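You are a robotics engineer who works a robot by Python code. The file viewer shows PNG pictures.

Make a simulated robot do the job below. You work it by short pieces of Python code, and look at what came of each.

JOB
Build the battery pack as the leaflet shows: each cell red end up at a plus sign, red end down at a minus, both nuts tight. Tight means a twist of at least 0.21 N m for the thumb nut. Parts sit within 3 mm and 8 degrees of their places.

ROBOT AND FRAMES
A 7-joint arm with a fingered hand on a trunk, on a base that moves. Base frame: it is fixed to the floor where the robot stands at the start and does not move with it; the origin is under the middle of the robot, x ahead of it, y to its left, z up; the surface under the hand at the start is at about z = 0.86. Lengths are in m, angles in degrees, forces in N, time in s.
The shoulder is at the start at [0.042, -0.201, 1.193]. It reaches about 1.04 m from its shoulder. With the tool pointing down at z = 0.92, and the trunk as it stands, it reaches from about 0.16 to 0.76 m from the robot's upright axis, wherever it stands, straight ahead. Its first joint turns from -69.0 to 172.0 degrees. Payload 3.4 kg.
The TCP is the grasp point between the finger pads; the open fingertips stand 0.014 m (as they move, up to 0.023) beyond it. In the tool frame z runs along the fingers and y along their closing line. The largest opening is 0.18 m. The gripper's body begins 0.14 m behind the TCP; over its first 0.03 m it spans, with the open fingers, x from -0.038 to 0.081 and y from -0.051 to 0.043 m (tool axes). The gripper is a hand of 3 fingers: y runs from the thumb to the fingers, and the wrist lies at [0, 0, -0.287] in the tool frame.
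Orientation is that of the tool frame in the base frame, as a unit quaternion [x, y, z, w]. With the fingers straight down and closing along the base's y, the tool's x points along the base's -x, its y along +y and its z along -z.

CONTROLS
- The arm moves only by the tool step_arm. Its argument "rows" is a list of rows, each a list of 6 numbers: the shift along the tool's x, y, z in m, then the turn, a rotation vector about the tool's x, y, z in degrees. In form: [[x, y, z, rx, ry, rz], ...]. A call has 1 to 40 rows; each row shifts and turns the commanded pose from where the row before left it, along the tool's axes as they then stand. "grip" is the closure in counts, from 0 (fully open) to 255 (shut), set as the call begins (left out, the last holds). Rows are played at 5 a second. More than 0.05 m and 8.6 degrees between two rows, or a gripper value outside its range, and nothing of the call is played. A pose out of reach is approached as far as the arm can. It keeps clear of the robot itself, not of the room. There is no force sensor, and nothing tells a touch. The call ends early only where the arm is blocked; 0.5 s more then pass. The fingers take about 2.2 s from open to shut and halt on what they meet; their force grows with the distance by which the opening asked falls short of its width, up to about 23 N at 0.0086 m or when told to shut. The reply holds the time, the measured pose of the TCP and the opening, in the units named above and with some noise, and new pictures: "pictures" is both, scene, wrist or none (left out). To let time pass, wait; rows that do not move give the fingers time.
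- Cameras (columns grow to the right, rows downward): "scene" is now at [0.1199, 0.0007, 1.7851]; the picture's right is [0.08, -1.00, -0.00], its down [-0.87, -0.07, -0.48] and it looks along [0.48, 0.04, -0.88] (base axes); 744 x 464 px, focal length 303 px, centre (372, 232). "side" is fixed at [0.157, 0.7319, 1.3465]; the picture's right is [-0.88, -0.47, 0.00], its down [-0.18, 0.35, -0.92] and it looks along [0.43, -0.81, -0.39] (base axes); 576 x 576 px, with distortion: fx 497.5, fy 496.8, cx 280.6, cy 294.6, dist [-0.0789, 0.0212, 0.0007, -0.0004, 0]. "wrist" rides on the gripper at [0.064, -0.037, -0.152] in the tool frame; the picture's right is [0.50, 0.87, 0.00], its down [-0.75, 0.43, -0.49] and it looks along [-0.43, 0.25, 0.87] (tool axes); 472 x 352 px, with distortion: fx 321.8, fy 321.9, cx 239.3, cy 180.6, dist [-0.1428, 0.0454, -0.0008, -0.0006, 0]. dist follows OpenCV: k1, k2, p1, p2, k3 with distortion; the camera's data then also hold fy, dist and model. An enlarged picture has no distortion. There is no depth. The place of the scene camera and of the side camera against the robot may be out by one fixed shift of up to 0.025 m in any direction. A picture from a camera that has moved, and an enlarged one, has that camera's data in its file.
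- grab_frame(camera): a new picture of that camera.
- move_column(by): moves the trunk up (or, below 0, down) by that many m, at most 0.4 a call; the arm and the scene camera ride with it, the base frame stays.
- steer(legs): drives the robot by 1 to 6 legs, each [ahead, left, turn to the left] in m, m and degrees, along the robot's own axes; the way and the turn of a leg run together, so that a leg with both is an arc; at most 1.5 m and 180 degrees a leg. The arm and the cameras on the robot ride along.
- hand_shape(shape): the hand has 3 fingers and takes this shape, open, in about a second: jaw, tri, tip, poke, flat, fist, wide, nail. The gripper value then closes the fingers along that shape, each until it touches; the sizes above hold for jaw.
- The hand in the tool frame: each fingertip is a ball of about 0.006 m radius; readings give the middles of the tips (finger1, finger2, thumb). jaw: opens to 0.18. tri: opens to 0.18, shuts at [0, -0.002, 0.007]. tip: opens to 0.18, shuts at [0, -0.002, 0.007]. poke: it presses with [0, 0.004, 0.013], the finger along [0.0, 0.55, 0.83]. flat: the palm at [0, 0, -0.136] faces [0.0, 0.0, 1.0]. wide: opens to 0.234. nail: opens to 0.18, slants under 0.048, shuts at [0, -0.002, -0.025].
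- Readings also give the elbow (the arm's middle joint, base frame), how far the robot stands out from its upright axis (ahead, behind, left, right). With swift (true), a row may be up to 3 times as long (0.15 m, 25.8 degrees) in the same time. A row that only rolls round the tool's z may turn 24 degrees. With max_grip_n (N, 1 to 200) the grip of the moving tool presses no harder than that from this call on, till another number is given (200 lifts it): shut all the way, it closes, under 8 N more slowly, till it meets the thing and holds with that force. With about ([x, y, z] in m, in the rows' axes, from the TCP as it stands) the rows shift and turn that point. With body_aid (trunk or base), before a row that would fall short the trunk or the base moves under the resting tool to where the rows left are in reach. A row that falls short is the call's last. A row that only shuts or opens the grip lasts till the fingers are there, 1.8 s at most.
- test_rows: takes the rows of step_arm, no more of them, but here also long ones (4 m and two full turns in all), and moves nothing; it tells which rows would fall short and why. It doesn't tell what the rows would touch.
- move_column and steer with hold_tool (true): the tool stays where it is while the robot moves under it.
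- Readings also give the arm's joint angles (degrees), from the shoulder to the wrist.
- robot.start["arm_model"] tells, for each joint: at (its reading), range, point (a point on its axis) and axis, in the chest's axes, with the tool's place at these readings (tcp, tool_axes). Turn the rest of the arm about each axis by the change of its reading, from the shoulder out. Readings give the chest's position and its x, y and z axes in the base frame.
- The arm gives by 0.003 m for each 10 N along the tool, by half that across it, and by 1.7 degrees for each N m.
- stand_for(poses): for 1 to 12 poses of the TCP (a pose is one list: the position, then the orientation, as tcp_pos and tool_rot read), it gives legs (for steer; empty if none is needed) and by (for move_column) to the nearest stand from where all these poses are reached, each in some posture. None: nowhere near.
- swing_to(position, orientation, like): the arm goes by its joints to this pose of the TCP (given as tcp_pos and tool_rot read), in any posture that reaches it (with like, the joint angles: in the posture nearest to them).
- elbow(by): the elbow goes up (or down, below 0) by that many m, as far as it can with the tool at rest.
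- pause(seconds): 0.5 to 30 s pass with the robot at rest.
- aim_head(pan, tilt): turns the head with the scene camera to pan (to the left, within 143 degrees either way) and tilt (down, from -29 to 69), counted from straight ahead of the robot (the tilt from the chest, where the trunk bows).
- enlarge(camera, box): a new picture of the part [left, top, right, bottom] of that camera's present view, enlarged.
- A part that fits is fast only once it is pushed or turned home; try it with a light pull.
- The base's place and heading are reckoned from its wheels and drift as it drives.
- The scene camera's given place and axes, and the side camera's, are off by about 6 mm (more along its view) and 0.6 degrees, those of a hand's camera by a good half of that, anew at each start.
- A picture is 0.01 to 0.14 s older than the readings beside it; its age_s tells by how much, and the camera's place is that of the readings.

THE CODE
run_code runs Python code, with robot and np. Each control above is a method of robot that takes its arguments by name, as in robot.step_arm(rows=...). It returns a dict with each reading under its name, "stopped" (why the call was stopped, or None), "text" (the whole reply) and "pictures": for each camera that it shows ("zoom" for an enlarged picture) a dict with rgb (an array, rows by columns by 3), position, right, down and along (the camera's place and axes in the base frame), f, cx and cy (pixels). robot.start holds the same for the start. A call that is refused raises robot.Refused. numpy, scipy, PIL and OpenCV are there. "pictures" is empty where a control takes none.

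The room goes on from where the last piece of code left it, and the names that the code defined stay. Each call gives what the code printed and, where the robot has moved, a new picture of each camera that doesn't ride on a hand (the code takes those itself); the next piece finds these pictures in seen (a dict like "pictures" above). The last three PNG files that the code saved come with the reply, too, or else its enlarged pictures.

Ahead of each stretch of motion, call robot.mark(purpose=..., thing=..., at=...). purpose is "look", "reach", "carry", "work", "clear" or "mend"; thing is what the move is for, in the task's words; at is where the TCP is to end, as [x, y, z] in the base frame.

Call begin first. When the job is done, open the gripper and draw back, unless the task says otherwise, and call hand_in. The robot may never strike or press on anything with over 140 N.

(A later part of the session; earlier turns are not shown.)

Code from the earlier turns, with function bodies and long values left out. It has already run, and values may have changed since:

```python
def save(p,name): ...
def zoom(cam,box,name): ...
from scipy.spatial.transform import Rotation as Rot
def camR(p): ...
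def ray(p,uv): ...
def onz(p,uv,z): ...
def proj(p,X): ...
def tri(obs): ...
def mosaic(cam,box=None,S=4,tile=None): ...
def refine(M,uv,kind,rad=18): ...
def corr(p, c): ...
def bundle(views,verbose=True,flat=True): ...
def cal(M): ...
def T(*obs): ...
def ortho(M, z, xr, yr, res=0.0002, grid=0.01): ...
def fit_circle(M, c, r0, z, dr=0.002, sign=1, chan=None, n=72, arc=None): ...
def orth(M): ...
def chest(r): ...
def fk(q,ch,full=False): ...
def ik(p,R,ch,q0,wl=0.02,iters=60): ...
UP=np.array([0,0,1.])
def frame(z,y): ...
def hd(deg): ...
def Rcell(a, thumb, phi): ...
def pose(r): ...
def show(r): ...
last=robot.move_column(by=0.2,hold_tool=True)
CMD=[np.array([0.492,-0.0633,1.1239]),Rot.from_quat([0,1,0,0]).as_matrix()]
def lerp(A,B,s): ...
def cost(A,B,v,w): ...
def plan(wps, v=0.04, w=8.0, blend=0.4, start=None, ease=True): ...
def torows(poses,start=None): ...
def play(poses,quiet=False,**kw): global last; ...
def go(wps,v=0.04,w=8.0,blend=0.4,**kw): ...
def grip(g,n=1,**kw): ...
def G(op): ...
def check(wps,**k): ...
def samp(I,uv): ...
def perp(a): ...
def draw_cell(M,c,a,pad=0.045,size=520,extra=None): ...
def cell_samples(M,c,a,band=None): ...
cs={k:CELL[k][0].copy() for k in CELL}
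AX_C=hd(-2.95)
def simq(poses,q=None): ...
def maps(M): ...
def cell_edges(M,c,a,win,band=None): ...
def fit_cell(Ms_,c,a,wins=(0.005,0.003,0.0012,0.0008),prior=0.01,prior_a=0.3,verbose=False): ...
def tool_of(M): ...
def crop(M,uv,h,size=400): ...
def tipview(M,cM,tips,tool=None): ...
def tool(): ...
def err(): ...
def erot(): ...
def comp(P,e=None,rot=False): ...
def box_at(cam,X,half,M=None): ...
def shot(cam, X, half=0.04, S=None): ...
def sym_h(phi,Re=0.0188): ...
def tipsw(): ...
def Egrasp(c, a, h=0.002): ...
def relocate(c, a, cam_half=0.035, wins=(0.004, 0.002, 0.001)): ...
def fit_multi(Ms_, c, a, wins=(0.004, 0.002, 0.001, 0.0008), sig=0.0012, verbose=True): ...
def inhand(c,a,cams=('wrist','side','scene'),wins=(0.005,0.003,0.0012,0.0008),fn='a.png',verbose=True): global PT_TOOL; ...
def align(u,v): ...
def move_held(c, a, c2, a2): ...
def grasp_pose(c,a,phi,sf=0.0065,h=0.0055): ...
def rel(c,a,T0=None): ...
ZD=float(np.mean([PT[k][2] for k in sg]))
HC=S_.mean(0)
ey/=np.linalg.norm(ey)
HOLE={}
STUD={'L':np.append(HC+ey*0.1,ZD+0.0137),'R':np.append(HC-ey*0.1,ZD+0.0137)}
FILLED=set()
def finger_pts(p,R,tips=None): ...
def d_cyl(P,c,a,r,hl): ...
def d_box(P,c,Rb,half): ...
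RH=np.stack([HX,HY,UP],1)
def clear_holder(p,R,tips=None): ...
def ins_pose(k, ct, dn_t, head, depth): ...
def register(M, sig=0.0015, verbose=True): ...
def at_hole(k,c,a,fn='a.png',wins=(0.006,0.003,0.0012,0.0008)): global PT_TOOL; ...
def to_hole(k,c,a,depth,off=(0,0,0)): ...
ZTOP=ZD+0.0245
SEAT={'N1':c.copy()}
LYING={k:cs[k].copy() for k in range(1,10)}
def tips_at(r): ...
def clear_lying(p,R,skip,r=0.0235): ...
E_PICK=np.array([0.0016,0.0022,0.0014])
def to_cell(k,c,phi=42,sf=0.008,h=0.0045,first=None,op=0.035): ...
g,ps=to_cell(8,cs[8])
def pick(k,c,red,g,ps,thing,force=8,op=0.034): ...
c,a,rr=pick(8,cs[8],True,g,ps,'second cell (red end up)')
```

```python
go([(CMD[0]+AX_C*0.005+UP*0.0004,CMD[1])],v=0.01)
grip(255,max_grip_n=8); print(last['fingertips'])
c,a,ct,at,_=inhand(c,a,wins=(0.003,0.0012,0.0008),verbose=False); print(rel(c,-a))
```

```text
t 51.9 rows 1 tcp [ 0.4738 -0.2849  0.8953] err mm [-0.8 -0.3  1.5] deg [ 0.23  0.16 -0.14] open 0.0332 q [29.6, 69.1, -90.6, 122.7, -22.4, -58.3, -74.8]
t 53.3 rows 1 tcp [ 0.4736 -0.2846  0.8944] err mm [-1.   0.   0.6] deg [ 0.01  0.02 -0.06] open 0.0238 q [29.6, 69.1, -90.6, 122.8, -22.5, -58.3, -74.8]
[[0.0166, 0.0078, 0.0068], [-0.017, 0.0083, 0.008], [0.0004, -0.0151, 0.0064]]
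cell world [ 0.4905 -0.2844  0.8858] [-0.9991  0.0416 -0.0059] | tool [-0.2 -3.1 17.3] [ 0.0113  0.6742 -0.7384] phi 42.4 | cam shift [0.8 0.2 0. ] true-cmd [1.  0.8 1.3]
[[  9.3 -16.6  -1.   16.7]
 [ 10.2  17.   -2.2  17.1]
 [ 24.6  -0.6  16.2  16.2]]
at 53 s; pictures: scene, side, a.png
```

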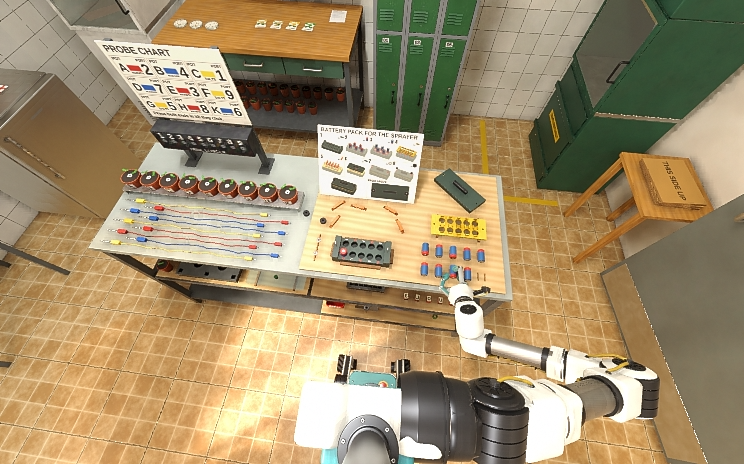

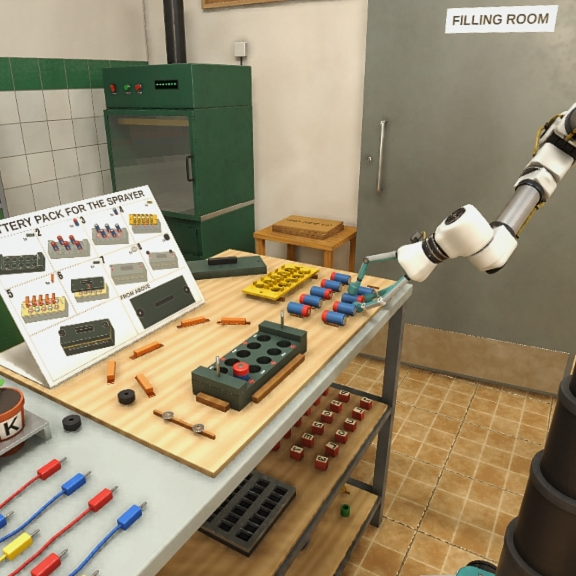

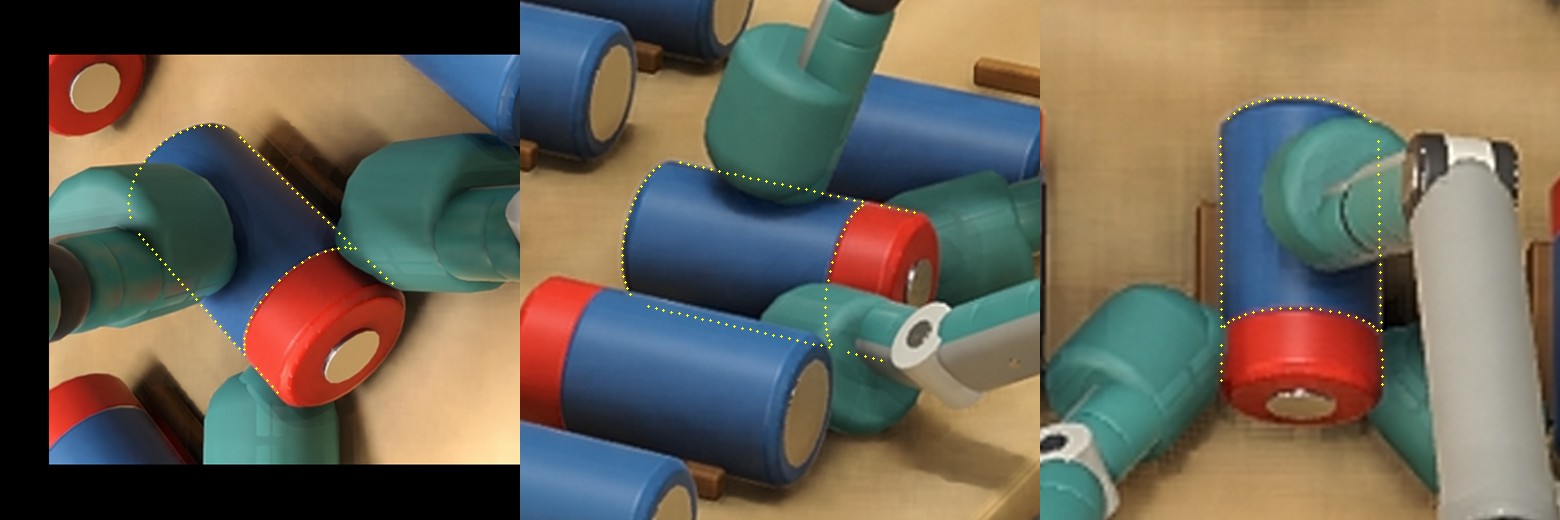

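```python
robot.mark(purpose='carry',thing='second cell (red end up)',at=[0.569,0.10,0.93])
go([(CMD[0]+[0,0,0.016],CMD[1])],v=0.006); print(last['fingertips'])
a0=-(AX_C*np.cos(0.3)-UP*np.sin(0.3))
c,a,ct,at,_=inhand(c+[0.001,0,0.011],a0,wins=(0.008,0.005,0.003,0.002,0.001,0.0008)); print(rel(c,-a))
```

```text
t 54.8 rows 4 tcp [ 0.475  -0.2817  0.9117] err mm [0.4 2.9 1.9] deg [ 0.09  0.09 -0.03] open 0.0218 q [30.5, 70.1, -90.2, 125.5, -20.6, -59.6, -76.5]
[[0.0154, 0.0092, 0.0082], [-0.017, 0.0083, 0.008], [-0.0002, -0.0115, 0.0058]]
   wrist {'b': (26, 1.41), 'band': (18, 0.32), 'eb': (14, 0.92), 'r': (8, 0.27)}
   side {'b': (35, 0.21), 'band': (11, 0.65), 'eb': (21, 0.31), 'r': (1, 0.27)}
   scene {'b': (26, 0.22), 'band': (18, 0.26), 'eb': (18, 0.47), 'r': (10, 0.2)}
cell world [ 0.491  -0.2821  0.8992] [-0.9883  0.0382  0.1478] | tool [-0.4 -0.7 19. ] [ 0.0144  0.5536 -0.8327] phi 33.6 | cam shift [-1.3  0.3 -0.2] true-cmd [1.8 2.9 1.7]
[[  9.8 -15.6  -2.3  15.7]
 [ 10.6  16.8  -1.3  16.9]
 [ 19.5  -0.2  16.3  16.3]]
at 55 s; pictures: scene, side, a.png
```

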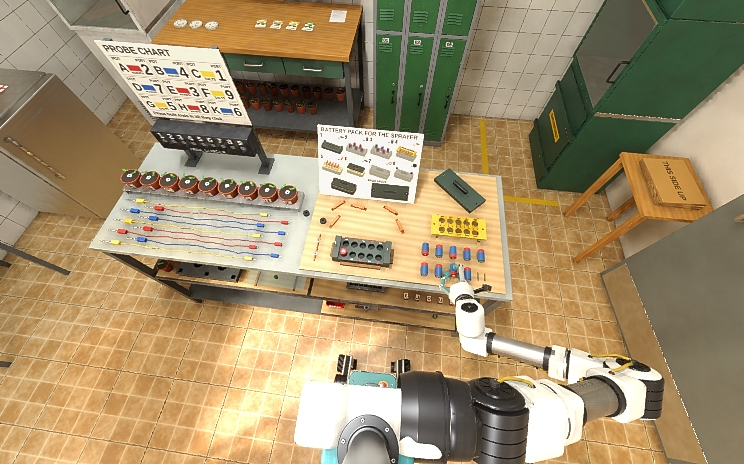

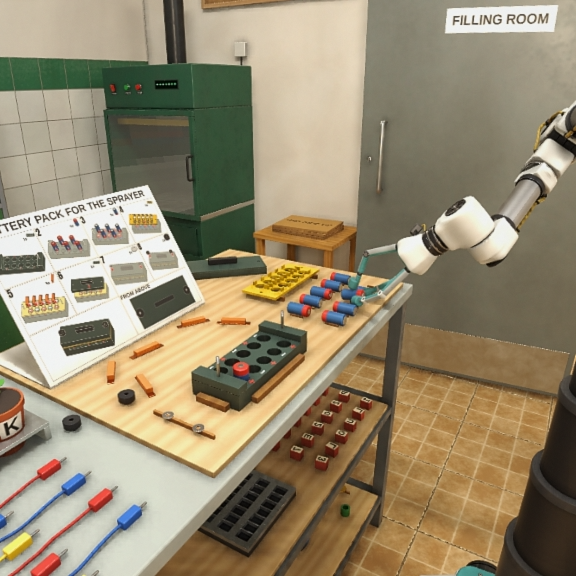

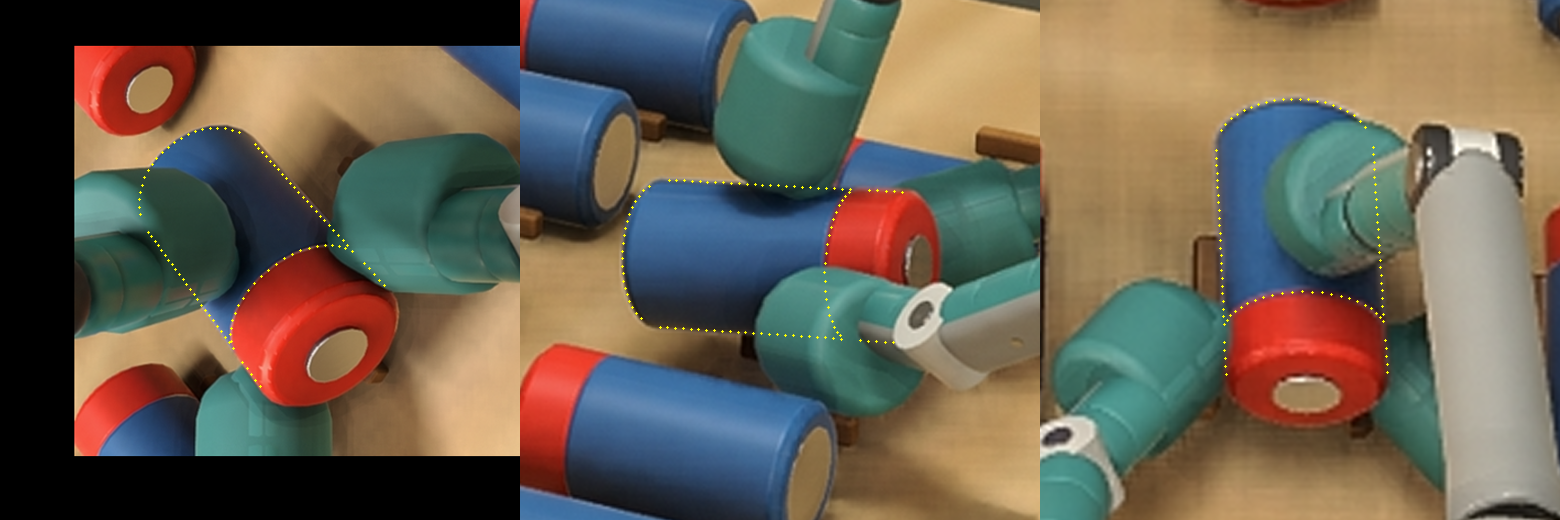

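```python
last=robot.pause(seconds=2); print(last['fingertips'],last['opening'])
c,a,ct,at,_=inhand(c,a,wins=(0.004,0.002,0.001,0.0008),verbose=False); print(rel(c,-a))
```

```text
[[0.0154, 0.0092, 0.0082], [-0.0172, 0.01, 0.0081], [-0.0001, -0.0127, 0.0058]] 0.0217
cell world [ 0.4907 -0.2818  0.899 ] [-0.986   0.0422  0.1615] | tool [ 0.1 -0.6 18.5] [ 0.0101  0.5422 -0.8402] phi 32.8 | cam shift [-1.1  1.  -0.6] true-cmd [2.  3.7 1.2]
[[ 10.4 -15.2  -2.7  15.4]
 [ 10.2  17.4  -3.2  17.7]
 [ 20.4   0.1  17.   17. ]]
at 57 s; pictures: scene, side, a.png
```

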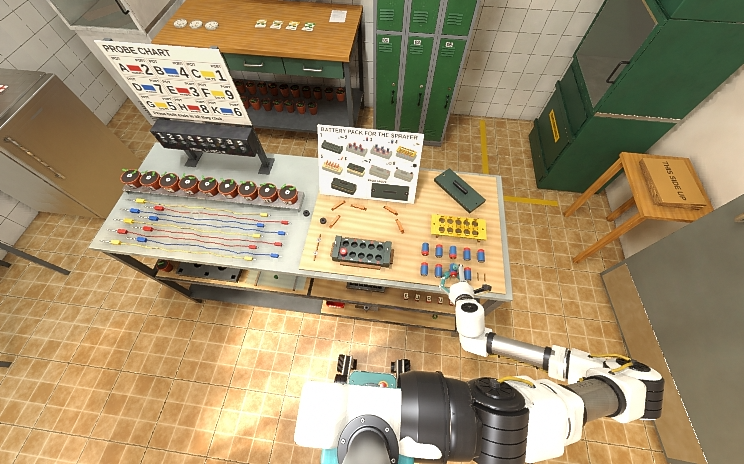

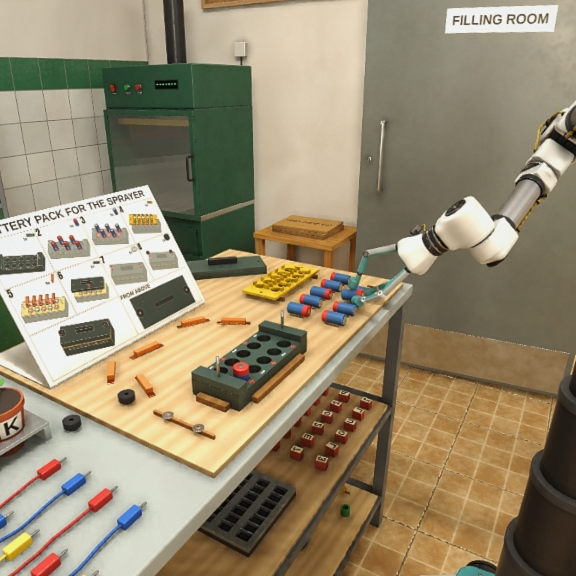

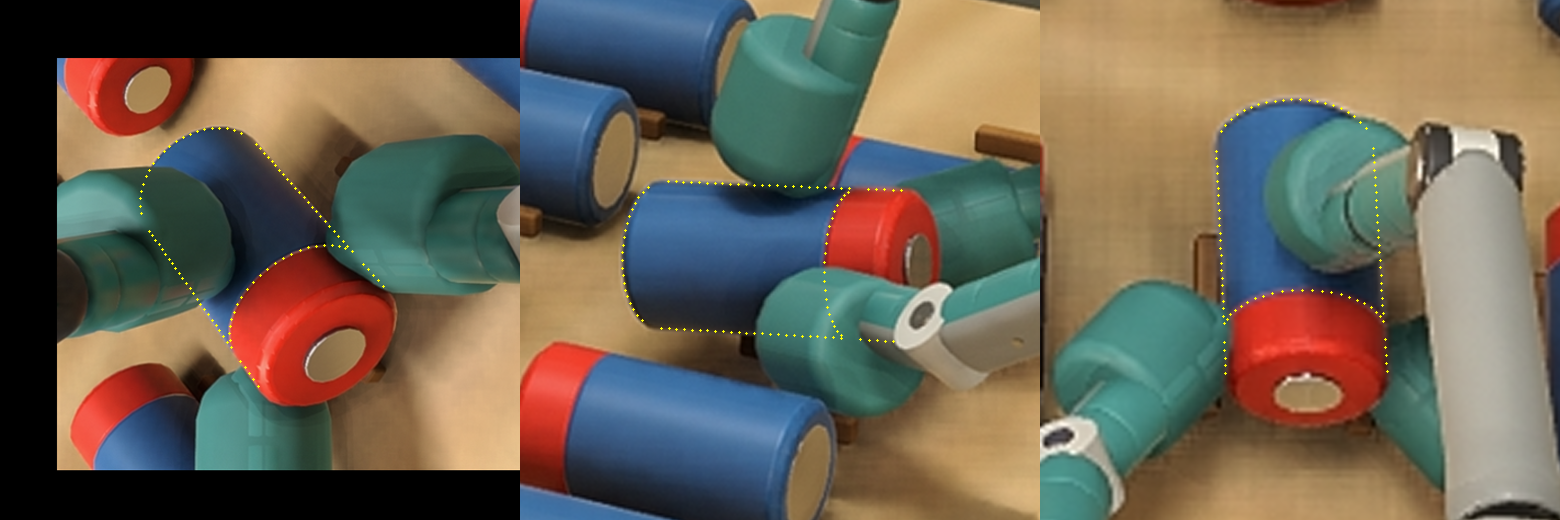

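```python
E_HOLE=np.array([0.0026,0.0024,0.0016])
def cell_pts(p,R,ct,dn):
    c=p+R@ct; d=R@dn; u,v=perp(d); th=np.linspace(0,2*np.pi,16,endpoint=False)
    return np.array([np.append(c+d*s+0.013*(np.cos(t)*u+np.sin(t)*v),0) for s in (0.025,0.012,0) for t in th])
def clear_pts(P):
    o={}
    o['deck']=d_box(P,np.append(HC,ZD-0.016),RH,np.array([0.047,0.112,0.016]))
    for s,k in ((1,'L'),(-1,'R')):
        o['sh'+k]=d_box(P,np.append(HC+s*ey*0.1005,ZD+0.007),RH,np.array([0.047,0.0115,0.007])); o['stud'+k]=d_cyl(P,STUD[k]+[0,0,0.019],UP,0.003,0.019)
    for k in FILLED: o[k]=d_cyl(P,HOLE[k]+[0,0,ZTOP-ZD-0.025],UP,0.013,0.025)
    for k,c_ in LYING.items(): o[k]=d_cyl(P,c_,AX_C,0.013,0.025)
    return o
def plan_carry(k,ct,at,head,creep=2.0,hover=0.007,zc=0.065):
    dn=at*np.sign(at[2]); Rc=Rot.from_rotvec([-np.radians(creep),0,0]).as_matrix(); piv=np.array([0,0.009,0.007])
    dn2=Rc@dn; ct2=piv+Rc@(ct-piv)
    hov=ins_pose(k,ct2,dn2,head,-hover); hov=(hov[0]-E_HOLE,hov[1])
    w1=lerp(tuple(CMD),hov,0.10); w1=(np.array([w1[0][0],w1[0][1],max(0.975,CMD[0][2])]),w1[1])
    w2=(hov[0]+[0,-0.003,zc],hov[1])
    ps=plan([w1,w2,hov+(0.022,)],blend=0.42)
    Q=simq(ps); o={}
    for p,R in ps:
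        for P in (cell_pts(p+E_HOLE,R,ct2,dn2),finger_pts(p+E_HOLE,R)):
            for kk,v in clear_pts(P).items(): o[kk]=min(o.get(kk,9),v)
    print('rows',len(ps),'elbow max',Q[:,3].max().round(),'q6',Q[:,5].min().round(),'q7',Q[-1,6].round(),'ikerr',Q[:,7].max().round(1),'clear',{kk:round(float(v)*1000,1) for kk,v in sorted(o.items(),key=lambda x:x[1])[:4]})
    return ps,ct2,dn2*np.sign(at[2])
del LYING[8]
ps,ct2,at2=plan_carry('F2',ct,at,267)
robot.mark(purpose='carry',thing='second cell (red end up)',at=(ps[-1][0]-[0,0,0.022]).tolist())
play(ps); print(last['fingertips'])
p,R=tool(); c,a,ct,at=at_hole('F2',p+R@ct2,R@at2)
```

```text
rows 18 elbow max 135.0 q6 -91.0 q7 -29.0 ikerr 0.0 clear {'studR': 2.7, 'deck': 6.8, 7: 19.4, 'N1': 29.8}
t 61.6 rows 18 tcp [0.5657 0.0964 0.9504] err mm [-0.3  2.5 -0.1] deg [ 0.14 -0.1   0.05] open 0.021 q [44.7, 18.9, -56.3, 95.9, 62.8, -78.6, -28.8]
[[0.0154, 0.0092, 0.0082], [-0.0173, 0.0086, 0.008], [-0.0001, -0.0127, 0.0058]]
   wrist signs ['N1', 'F3'] shift [ 0.1  0.7 -0.3] res [0.9 1. ]
   side signs ['N1', 'N2', 'N3', 'F1', 'F2', 'F5'] shift [-0.1  0.2  0.1] res [0.1 0.4 0.3 4.5 1.7 0.2]
   scene signs ['N1', 'N2', 'N3', 'N4', 'N5', 'F1', 'F4', 'F5'] shift [0.  0.1 0.1] res [0.2 0.5 0.4 0.4 0.4 0.5 1.8 0.3]
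   wrist {'b': (19, 0.61), 'band': (15, 0.49), 'eb': (14, 0.26), 'r': (8, 0.67)}
   side {'b': (36, 0.75), 'band': (12, 0.69), 'eb': (21, 0.36), 'r': (5, 0.26)}
   scene {'eb': (9, 0.68), 'r': (10, 0.44)}
bottom - hole mm [-2.   0.2  5.5] tilt deg [-0.4  0.1] | tool [ 0.2 -0.7 19.3] phi 30.8 true-cmd [0.9 2.8 0.7] red up
at 62 s; pictures: scene, side, a.png
```

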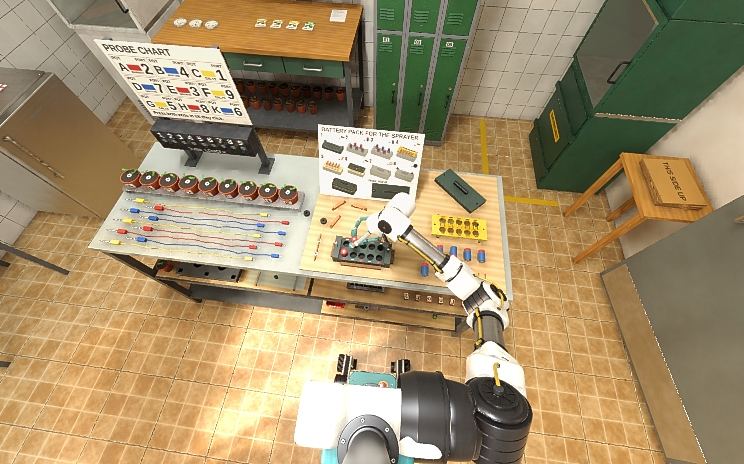

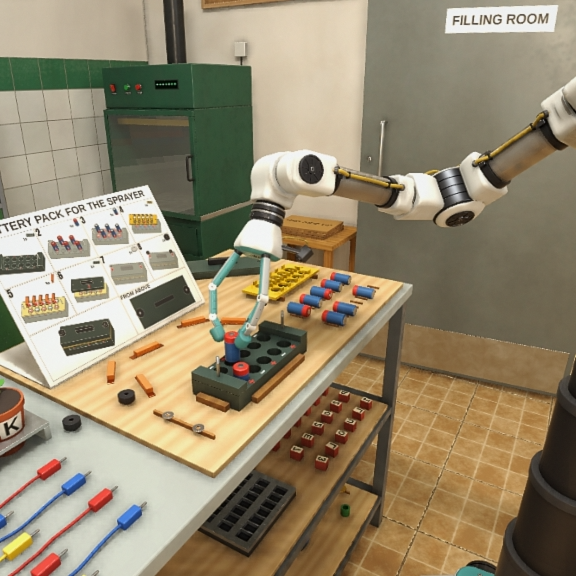

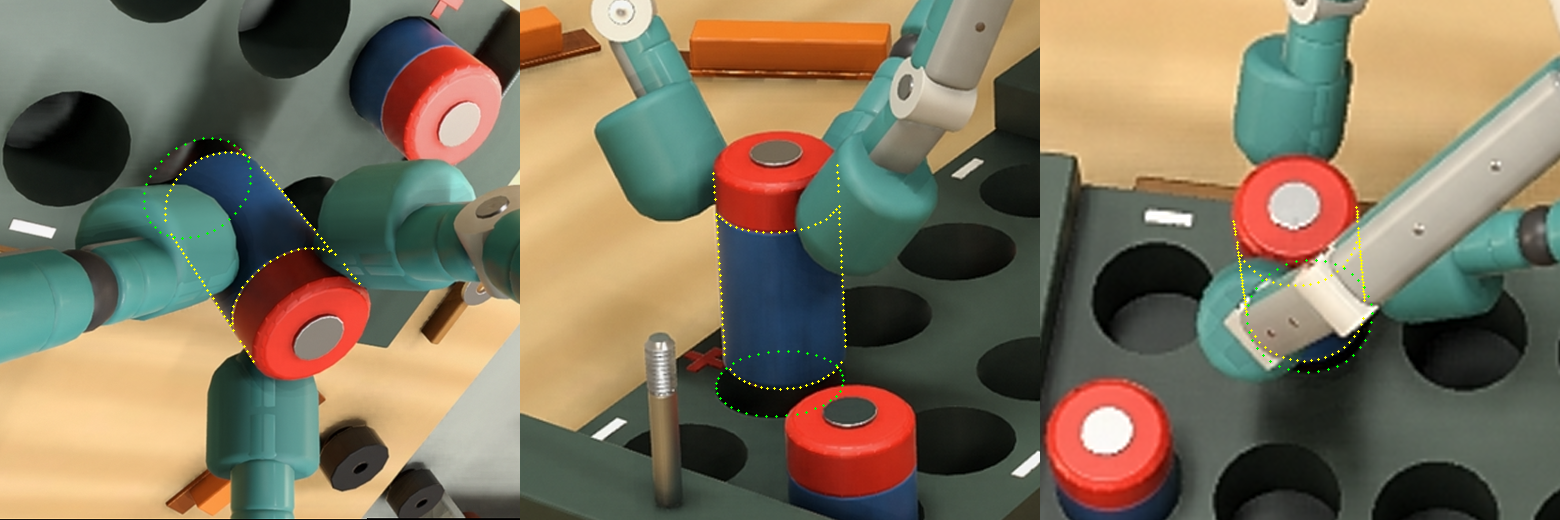

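```python
def insert(k,c,a,thing,dmax=0.017,margin=2.5):
    depth=dmax
    e=PT_TOOL[0]-CMD[0]
    while True:
        P=to_hole(k,c,a,depth); cl=min(min(clear_holder(P[0]+e,P[1],t).values()) for t in (None,tips_at(0.0235)))
        if cl>margin or depth<0.007: break
        depth-=0.001
    print('depth',round(depth*1000),clear_holder(P[0]+e,P[1]),clear_holder(P[0]+e,P[1],tips_at(0.0235)))
    go([to_hole(k,c,a,-0.002)+(0.003,),to_hole(k,c,a,depth)+(0.006,)],blend=0.15); print(last['fingertips'])
    s=np.sign(a[2])
    c,a,ct,at=at_hole(k,HOLE[k]+UP*(0.0248-depth),UP*s,wins=(0.004,0.002,0.0012,0.0008),fn='b.png')
    b=c-a*s*0.0248-HOLE[k]
    if b[2]>-depth+0.003 or abs(a[2])<0.995: print('NOT IN'); return False
    robot.mark(purpose='clear',thing=thing,at=(CMD[0]+[0,0,0.05]).tolist())
    grip(G(0.036))
    c,a,ct,at=at_hole(k,HOLE[k]+UP*(0.0248-0.0255),UP*s,wins=(0.006,0.004,0.002,0.0012,0.0008))
    FILLED.add(k); SEAT[k]=c.copy(); return True
insert('F2',c,a,'second cell (red end up)')
```

```text
depth 14 {'deck': np.float64(10.1), 'N1': np.float64(22.2), 'studR': np.float64(31.7)} {'deck': np.float64(3.5), 'N1': np.float64(18.9), 'studR': np.float64(30.1)}
t 63.1 rows 6 tcp [0.5669 0.0943 0.9335] err mm [-0.7  0.5  2.5] deg [0.31 0.27 0.05] open 0.021 q [43.9, 18.5, -56.9, 93.8, 62.4, -76.9, -30.6]
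[[0.0154, 0.0092, 0.0082], [-0.0173, 0.0086, 0.008], [-0.0001, -0.0127, 0.0058]]
   wrist signs ['N1'] shift [-0.3  0.   0. ] res [0.]
   side signs ['N1', 'N2', 'N3', 'F1', 'F2'] shift [-0.4  0.7  0.4] res [0.1 0.5 0.3 4.5 9. ]
   scene signs ['N1', 'N2', 'N3', 'N4', 'N5', 'F1', 'F5'] shift [ 0.1  0.1 -0.2] res [0.3 0.5 0.2 0.2 0.3 0.5 0.2]
   wrist {'b': (18, 0.43), 'band': (15, 0.74), 'r': (8, 0.94)}
   side {'b': (24, 1.02), 'band': (12, 0.14), 'r': (5, 0.09)}
   scene {'r': (10, 0.39)}
bottom - hole mm [  0.6  -0.5 -12.8] tilt deg [-0.2  0.5] | tool [ 0.2 -0.6 18.8] phi 30.5 true-cmd [1.8 2.1 1.5] red up
t 64.3 rows 1 tcp [0.5668 0.0941 0.9339] err mm [-0.8  0.3  2.9] deg [0.31 0.27 0.05] open 0.0358 q [43.9, 18.6, -56.8, 93.9, 62.3, -76.9, -30.5]
   wrist signs ['N1', 'N2', 'F2'] shift [-0.5  0.2 -0.3] res [0.6 0.4 1.5]
   side signs ['N1', 'N2', 'N3', 'F1'] shift [-0.5  1.   0.5] res [0.4 0.3 0.6 3.3]
   scene signs ['N1', 'N2', 'N3', 'N4', 'N5', 'F1'] shift [ 0.1  0.1 -0.1] res [0.1 0.7 0.1 0.4 0.6 0.5]
   wrist {'b': (20, 0.97), 'band': (19, 0.47), 'r': (10, 0.4)}
   side {'b': (16, 0.9), 'band': (18, 0.09), 'eb': (3, 4.81), 'r': (5, 0.04)}
   scene {'r': (9, 0.46)}
bottom - hole mm [  0.3   0.4 -25.5] tilt deg [-0.1 -0.3] | tool [ 0.3 -6.1 30.3] phi 31.4 true-cmd [1.5 2.2 1.4] red up
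at 64 s; pictures: scene, side, b.png, a.png
```

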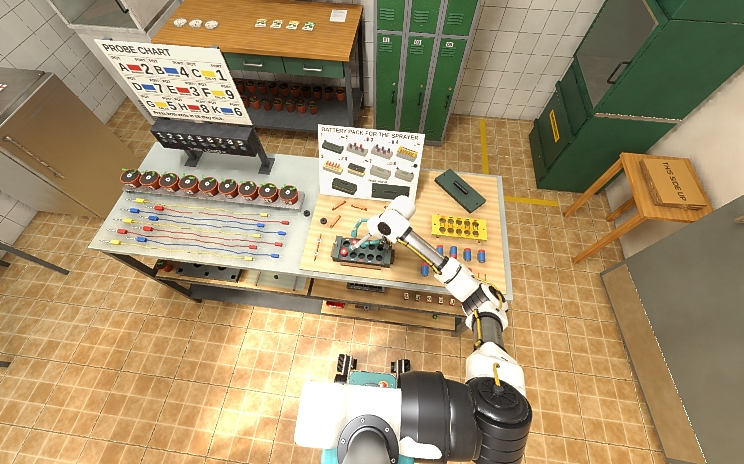

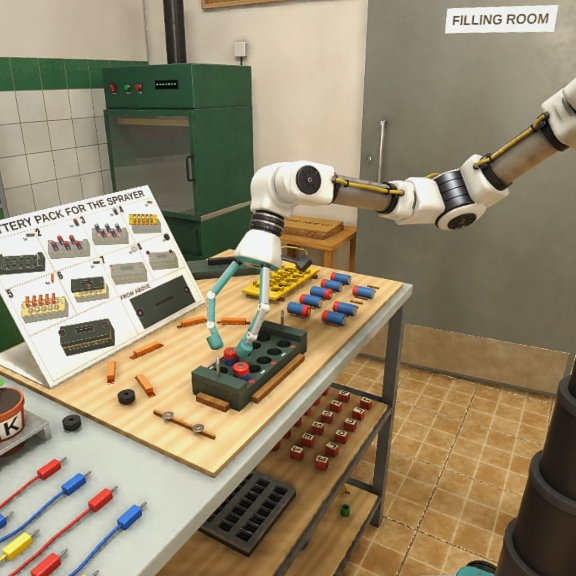

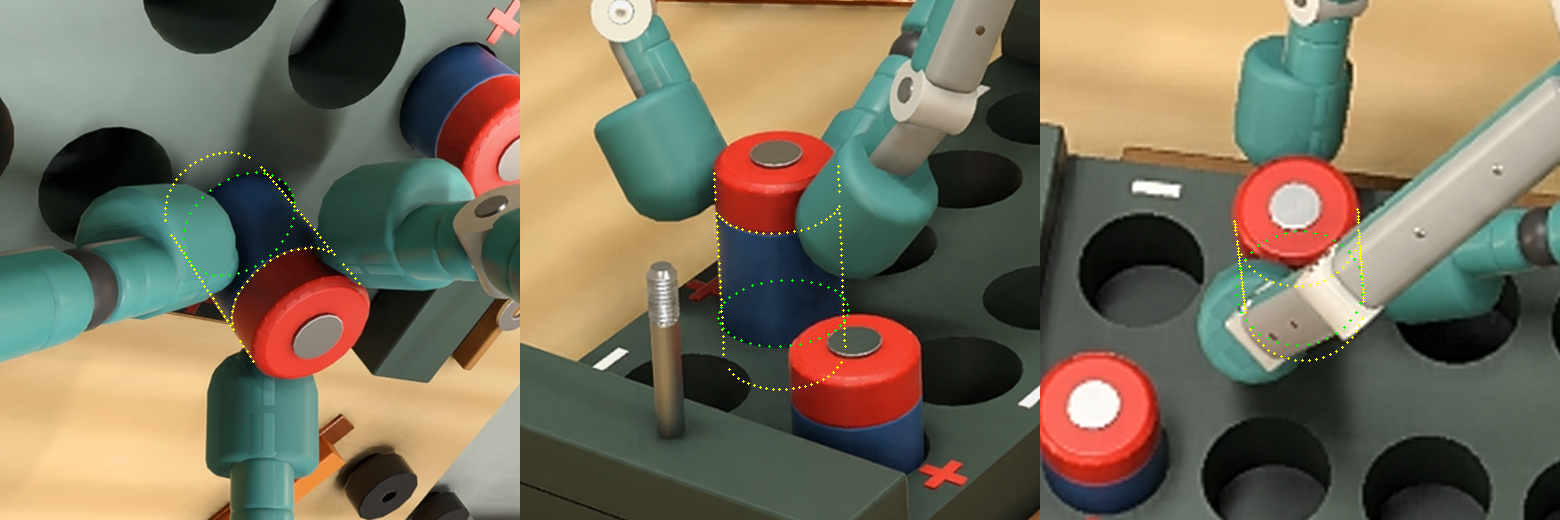

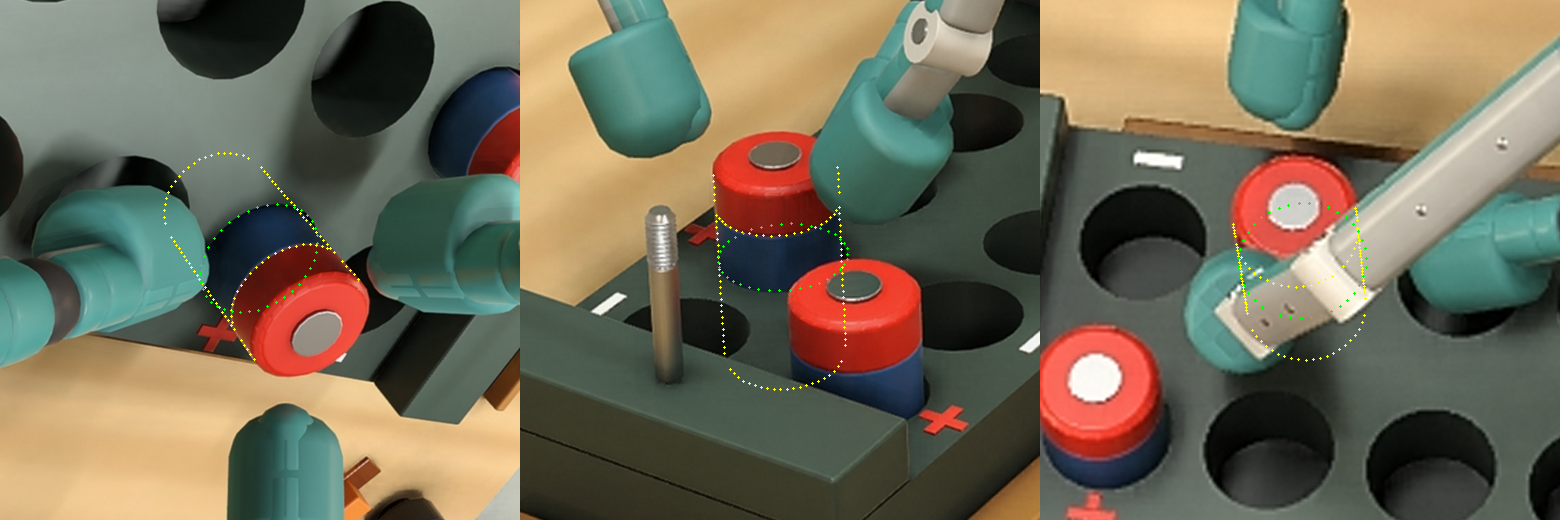

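```python
_reg=register
def register(M,sig=0.0015,verbose=True):
    if M['cam']=='side':
        q=dict(M); d=np.array([-0.0001,0.0003,0.0002]); q['position']=M['position']+d; return q,d,9
    return _reg(M,sig,verbose)
def path_clear(ps,tips,held=None,skip=(),E=np.zeros(3)):
    o={}
    for p,R in ps:
        for P in [finger_pts(p+E,R,tips)]+([cell_pts(p+E,R,*held)] if held else []):
            for kk,v in clear_pts(P).items():
                if kk not in skip: o[kk]=min(o.get(kk,9),v)
    return {kk:round(float(v)*1000,1) for kk,v in sorted(o.items(),key=lambda x:x[1])[:4]}
def qinfo(ps):
    Q=simq(ps); return dict(rows=len(ps),elbow=Q[:,3].max().round(),q6=Q[:,5].min().round(),q7=Q[-1,6].round(),ikerr=Q[:,7].max().round(1))
gE=Egrasp(cs[7],AX_C,h=0.002); E_V=np.array([0.001,0.0015,0.001])
preE=(gE[0]+[0,0,0.03]-E_V,gE[1]); up=(CMD[0]+[0,0,0.065],CMD[1],0.03)
m=lerp(up,preE,0.8); m=(np.array([m[0][0],m[0][1],0.985]),m[1])
ps=plan([up,m,preE+(0.03,)],blend=0.45); print(qinfo(ps),path_clear(ps[1:],tips_at(0.03)))
robot.mark(purpose='reach',thing='third cell, to be turned red end towards the hand',at=gE[0].tolist())
play(ps,grip=G(0.046))
c,a,ct,at,_=inhand(cs[7],AX_C,wins=(0.003,0.0012,0.0008),verbose=False)
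```

```text
{'rows': 15, 'elbow': np.float64(121.0), 'q6': np.float64(-101.0), 'q7': np.float64(57.0), 'ikerr': np.float64(0.0)} {7: 15.4, 'studR': 17.4, 6: 21.8, 'F2': 28.3}
t 67.7 rows 15 tcp [ 0.4786 -0.2289  0.9242] err mm [0.6 0.2 3.1] deg [ 0.24 -0.09  0.2 ] open 0.0464 q [33.5, 45.3, -49.5, 117.2, 54.8, -100.6, 57.4]
cell world [ 0.4892 -0.2285  0.8862] [ 0.9989 -0.0475 -0.0001] | tool [ 0.7  9.8 37.9] [ 0.0018  1.     -0.0004] phi 90.0 | cam shift [-0.  -0.8 -0.4] true-cmd [1.4 0.2 2.9]
at 68 s; pictures: scene, side, a.png
```

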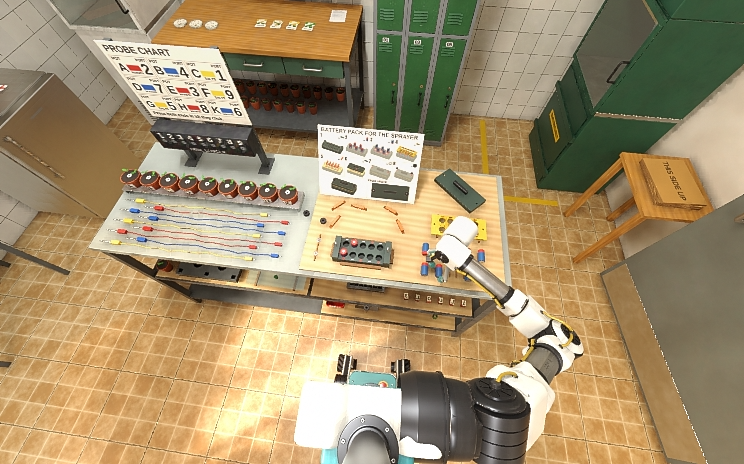

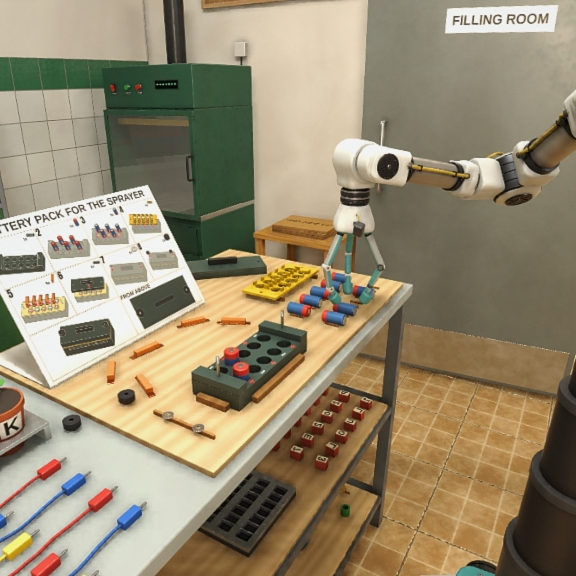

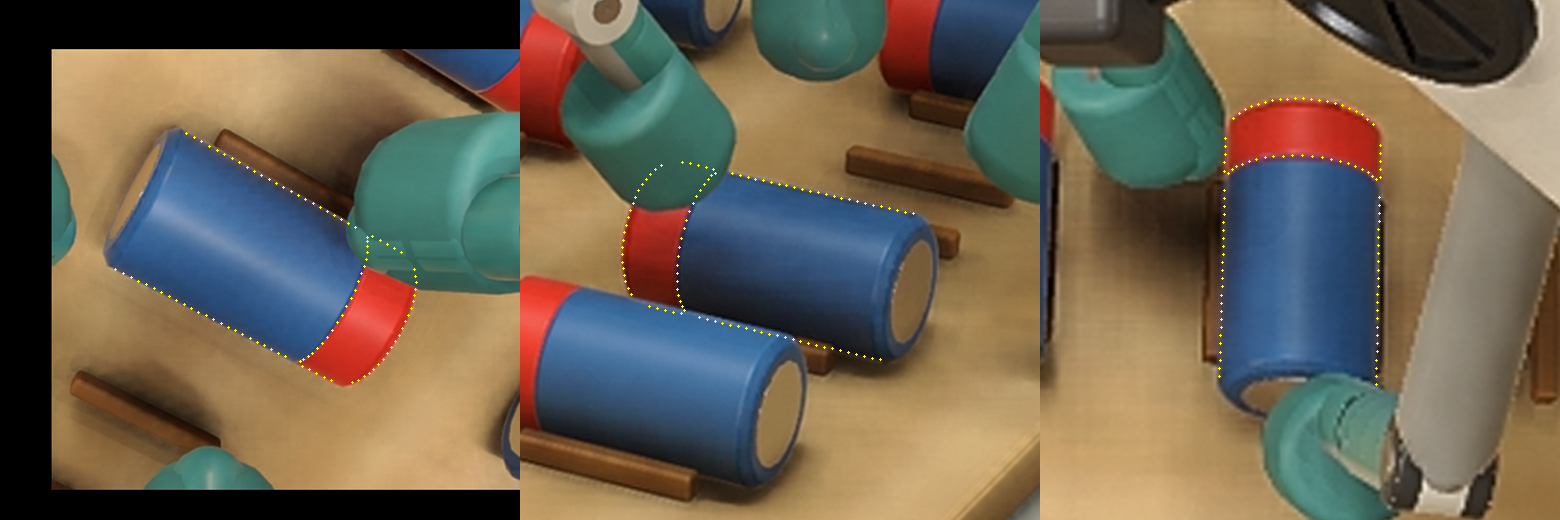

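```python
def rollz(P,deg): return (P[0],Rot.from_rotvec([0,0,np.radians(deg)]).as_matrix()@P[1])
R=CMD[1]; go([(CMD[0]+R@(ct-np.array([0,0.011,0.006])),R)],v=0.014)
grip(255,max_grip_n=8); print(last['fingertips'])
c,a,ct,at,_=inhand(c,a,wins=(0.003,0.0012,0.0008),verbose=False,fn=None)
assert 0.02<last['opening']<0.03 and ct[2]<0.0095
c7=cs[7]-0.006*AX_C; c7[2]=0.8862
robot.mark(purpose='carry',thing='third cell, turned end for end',at=(c7+0.012*AX_C+[0,0,0.007]).tolist())
A=rollz((CMD[0]+[0,0,0.022],CMD[1]),16); ps=plan([(CMD[0]+[0,0,0.008],CMD[1]),A],v=0.008,ease=False)
for i in range(1,8): ps.append(rollz(A,i*21.0))
Rv=rollz(tuple(CMD),180)[1]; B=(c7-Rv@ct-(PT_TOOL[0]-CMD[0])+[0,0,0.008],Rv)
ps+=plan([B],v=0.012,start=ps[-1],ease=False)
print(qinfo(ps),path_clear(ps,None,(ct,at),skip=(7,)))
play(ps); p,R=tool(); c,a,ct,at,_=inhand(p+R@ct,R@at,verbose=False)
```

```text
t 68.9 rows 4 tcp [ 0.476  -0.2271  0.8918] err mm [-0.8  1.3  2.6] deg [ 0.08 -0.08  0.2 ] open 0.0464 q [31.3, 44.7, -51.1, 114.9, 51.8, -97.2, 56.2]
t 70.7 rows 1 tcp [ 0.4758 -0.227   0.8917] err mm [-1.   1.4  2.5] deg [ 0.08 -0.08  0.2 ] open 0.0263 q [31.3, 44.7, -51.1, 114.9, 51.7, -97.2, 56.2]
[[0.0173, 0.008, 0.0076], [-0.0166, 0.0086, 0.0067], [-0.0011, -0.0152, 0.0059]]
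cell world [ 0.4907 -0.2289  0.8865] [ 0.9982 -0.0561 -0.0198] | tool [ 0.2 14.2  5.5] [-0.0082  0.9997  0.0209] phi -88.8 | cam shift [-1.3 -1.4 -0.6] true-cmd [-0.3 -0.1  2.8]
{'rows': 13, 'elbow': np.float64(117.0), 'q6': np.float64(-97.0), 'q7': np.float64(-117.0), 'ikerr': np.float64(0.0)} {6: 4.8, 2: 14.2, 1: 43.6, 3: 44.9}
t 73.8 rows 13 tcp [ 0.4975 -0.2271  0.8977] err mm [0.  1.1 0.8] deg [ 0.07 -0.25 -0.05] open 0.0254 q [51.0, 50.5, -74.3, 112.6, 61.6, -85.1, -117.2]
cell world [ 0.4835 -0.2249  0.8914] [-0.9957  0.0615 -0.0695] | tool [-0.4 15.   6.6] [-0.0103  0.9977  0.0663] phi -86.2 | cam shift [-0.7 -0.6  0.2] true-cmd [1.  2.2 1. ]
at 74 s; pictures: scene, side, a.png
```

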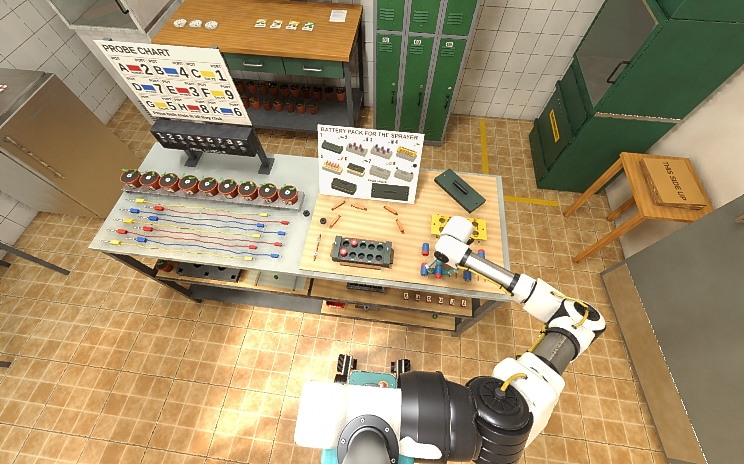

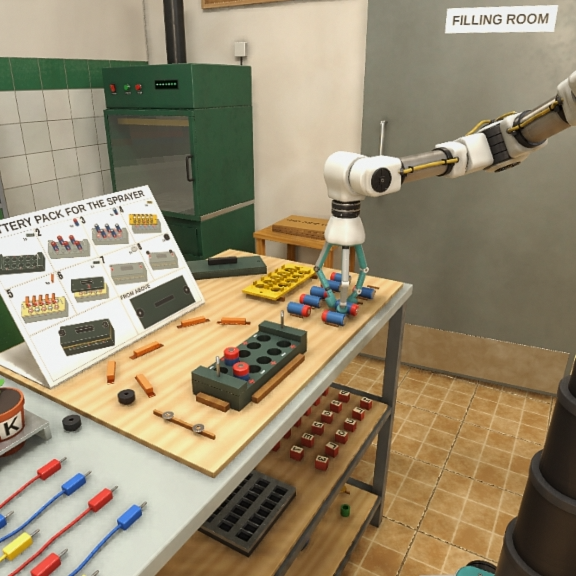

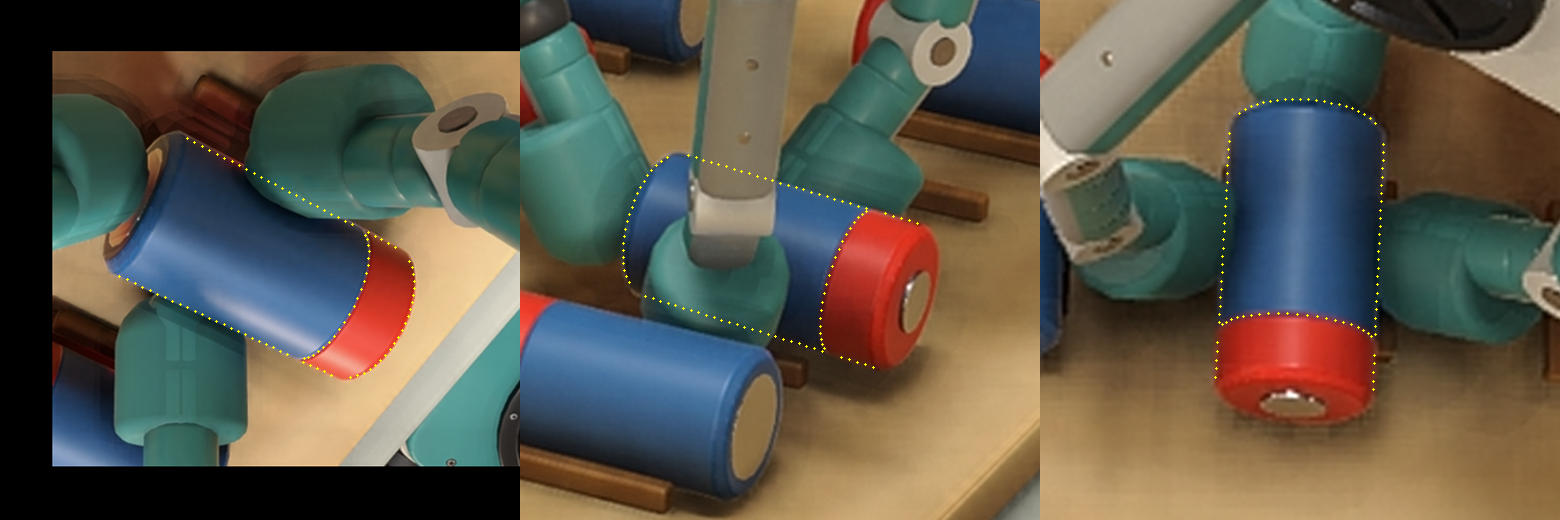

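```python
go([move_held(c,a,c7+[0,0,0.0002],-AX_C)],v=0.004)
robot.mark(purpose='clear',thing='third cell, turned end for end',at=(CMD[0]+[-0.012,0,0.03]).tolist())
grip(G(0.039))
Ms_=[cal(shot(cam,c7,0.04)) for cam in ('scene','side')]
c7,a7=fit_cell(Ms_,c7,-AX_C,wins=(0.004,0.002,0.001),prior_a=0.01); print(c7,a7); LYING[7]=c7
E_PICK=np.array([0.0016,0.0017,0.0009])
g=grasp_pose(c7,AX_C,42,sf=0.009,h=0.0053)
def prepose(g): return (g[0]-AX_C*0.018+UP*0.007-E_PICK,g[1])
pre=prepose(g); up=(CMD[0]+[-0.016,0,0.032],lerp(tuple(CMD),pre,0.3)[1])
m=(pre[0]+[-0.004,0,0.02],lerp(tuple(CMD),pre,0.85)[1])
ps=plan([up+(0.02,),m,pre+(0.015,)]); print(qinfo(ps),path_clear(ps,tips_at(0.026),E=E_PICK))
def pick(c,red,g,ps,thing,op=0.038,a_=None):
    a_=AX_C if a_ is None else a_
    robot.mark(purpose='reach',thing=thing,at=g[0].tolist())
    play(ps,grip=G(op))
    c,a,ct,at,_=inhand(c,-a_ if red else a_,wins=(0.003,0.0012,0.0008),verbose=False,fn=None)
    E_=PT_TOOL[0]-CMD[0]; E_=0.6*E_+0.4*E_PICK
    go([(g[0]-E_,g[1])],v=0.008)
    c,a,ct,at,_=inhand(c,a,wins=(0.003,0.0012,0.0008),verbose=False,fn='a.png'); rr=rel(c,-a if red else a); print(rr,'tool-goal',np.round((PT_TOOL[0]-g[0])*1000,1))
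    return c,a,rr
c,a,rr=pick(c7,True,g,ps,'third cell (red end up)')
```

```text
t 74.6 rows 2 tcp [ 0.4969 -0.2283  0.8925] err mm [-0.5  2.7  1.5] deg [ 0.29 -0.02 -0.32] open 0.0254 q [52.1, 48.9, -74.1, 108.3, 66.1, -86.8, -120.5]
t 75.9 rows 1 tcp [ 0.4966 -0.228   0.8927] err mm [-0.8  3.   1.7] deg [ 0.13  0.15 -0.31] open 0.0382 q [52.2, 48.8, -74.1, 108.3, 66.2, -86.9, -120.4]
[ 0.4826 -0.229   0.886 ] [-0.9986  0.0522 -0.0031]
{'rows': 8, 'elbow': np.float64(134.0), 'q6': np.float64(-85.0), 'q7': np.float64(-80.0), 'ikerr': np.float64(0.0)} {7: 4.1, 2: 11.3, 6: 11.7, 3: 42.3}
t 78.1 rows 8 tcp [ 0.4493 -0.2272  0.8996] err mm [0.5 1.8 1. ] deg [ 0.11 -0.09 -0.1 ] open 0.0386 q [22.3, 62.3, -85.8, 126.9, -24.0, -68.1, -79.9]
cell world [ 0.4826 -0.229   0.8859] [-0.9989  0.047  -0.0049] | tool [  0.7 -10.8  33.1] [ 0.0056  0.6728 -0.7398] phi 42.3 | cam shift [-0.6  1.  -0.6] true-cmd [2.1 2.4 1.4]
t 79.3 rows 4 tcp [ 0.4649 -0.2297  0.8924] err mm [-1.5  0.7  1.1] deg [ 0.18 -0.09 -0.25] open 0.0386 q [23.4, 61.3, -85.1, 124.4, -22.4, -66.5, -80.4]
cell world [ 0.4827 -0.2291  0.8859] [-0.9988  0.0481 -0.0012] | tool [-0.1 -5.2 16.4] [ 0.0046  0.6699 -0.7424] phi 42.1 | cam shift [-0.1  0.4 -0.6] true-cmd [0.6 2.  1.8]
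[[  5.7 -21.7  -6.6  22.7]
 [  5.9  22.2  -6.8  23.2]
 [ 30.5  -0.3  21.   21. ]] tool-goal [-1.3 -0.1  0.5]
at 79 s; pictures: scene, side, a.png
```

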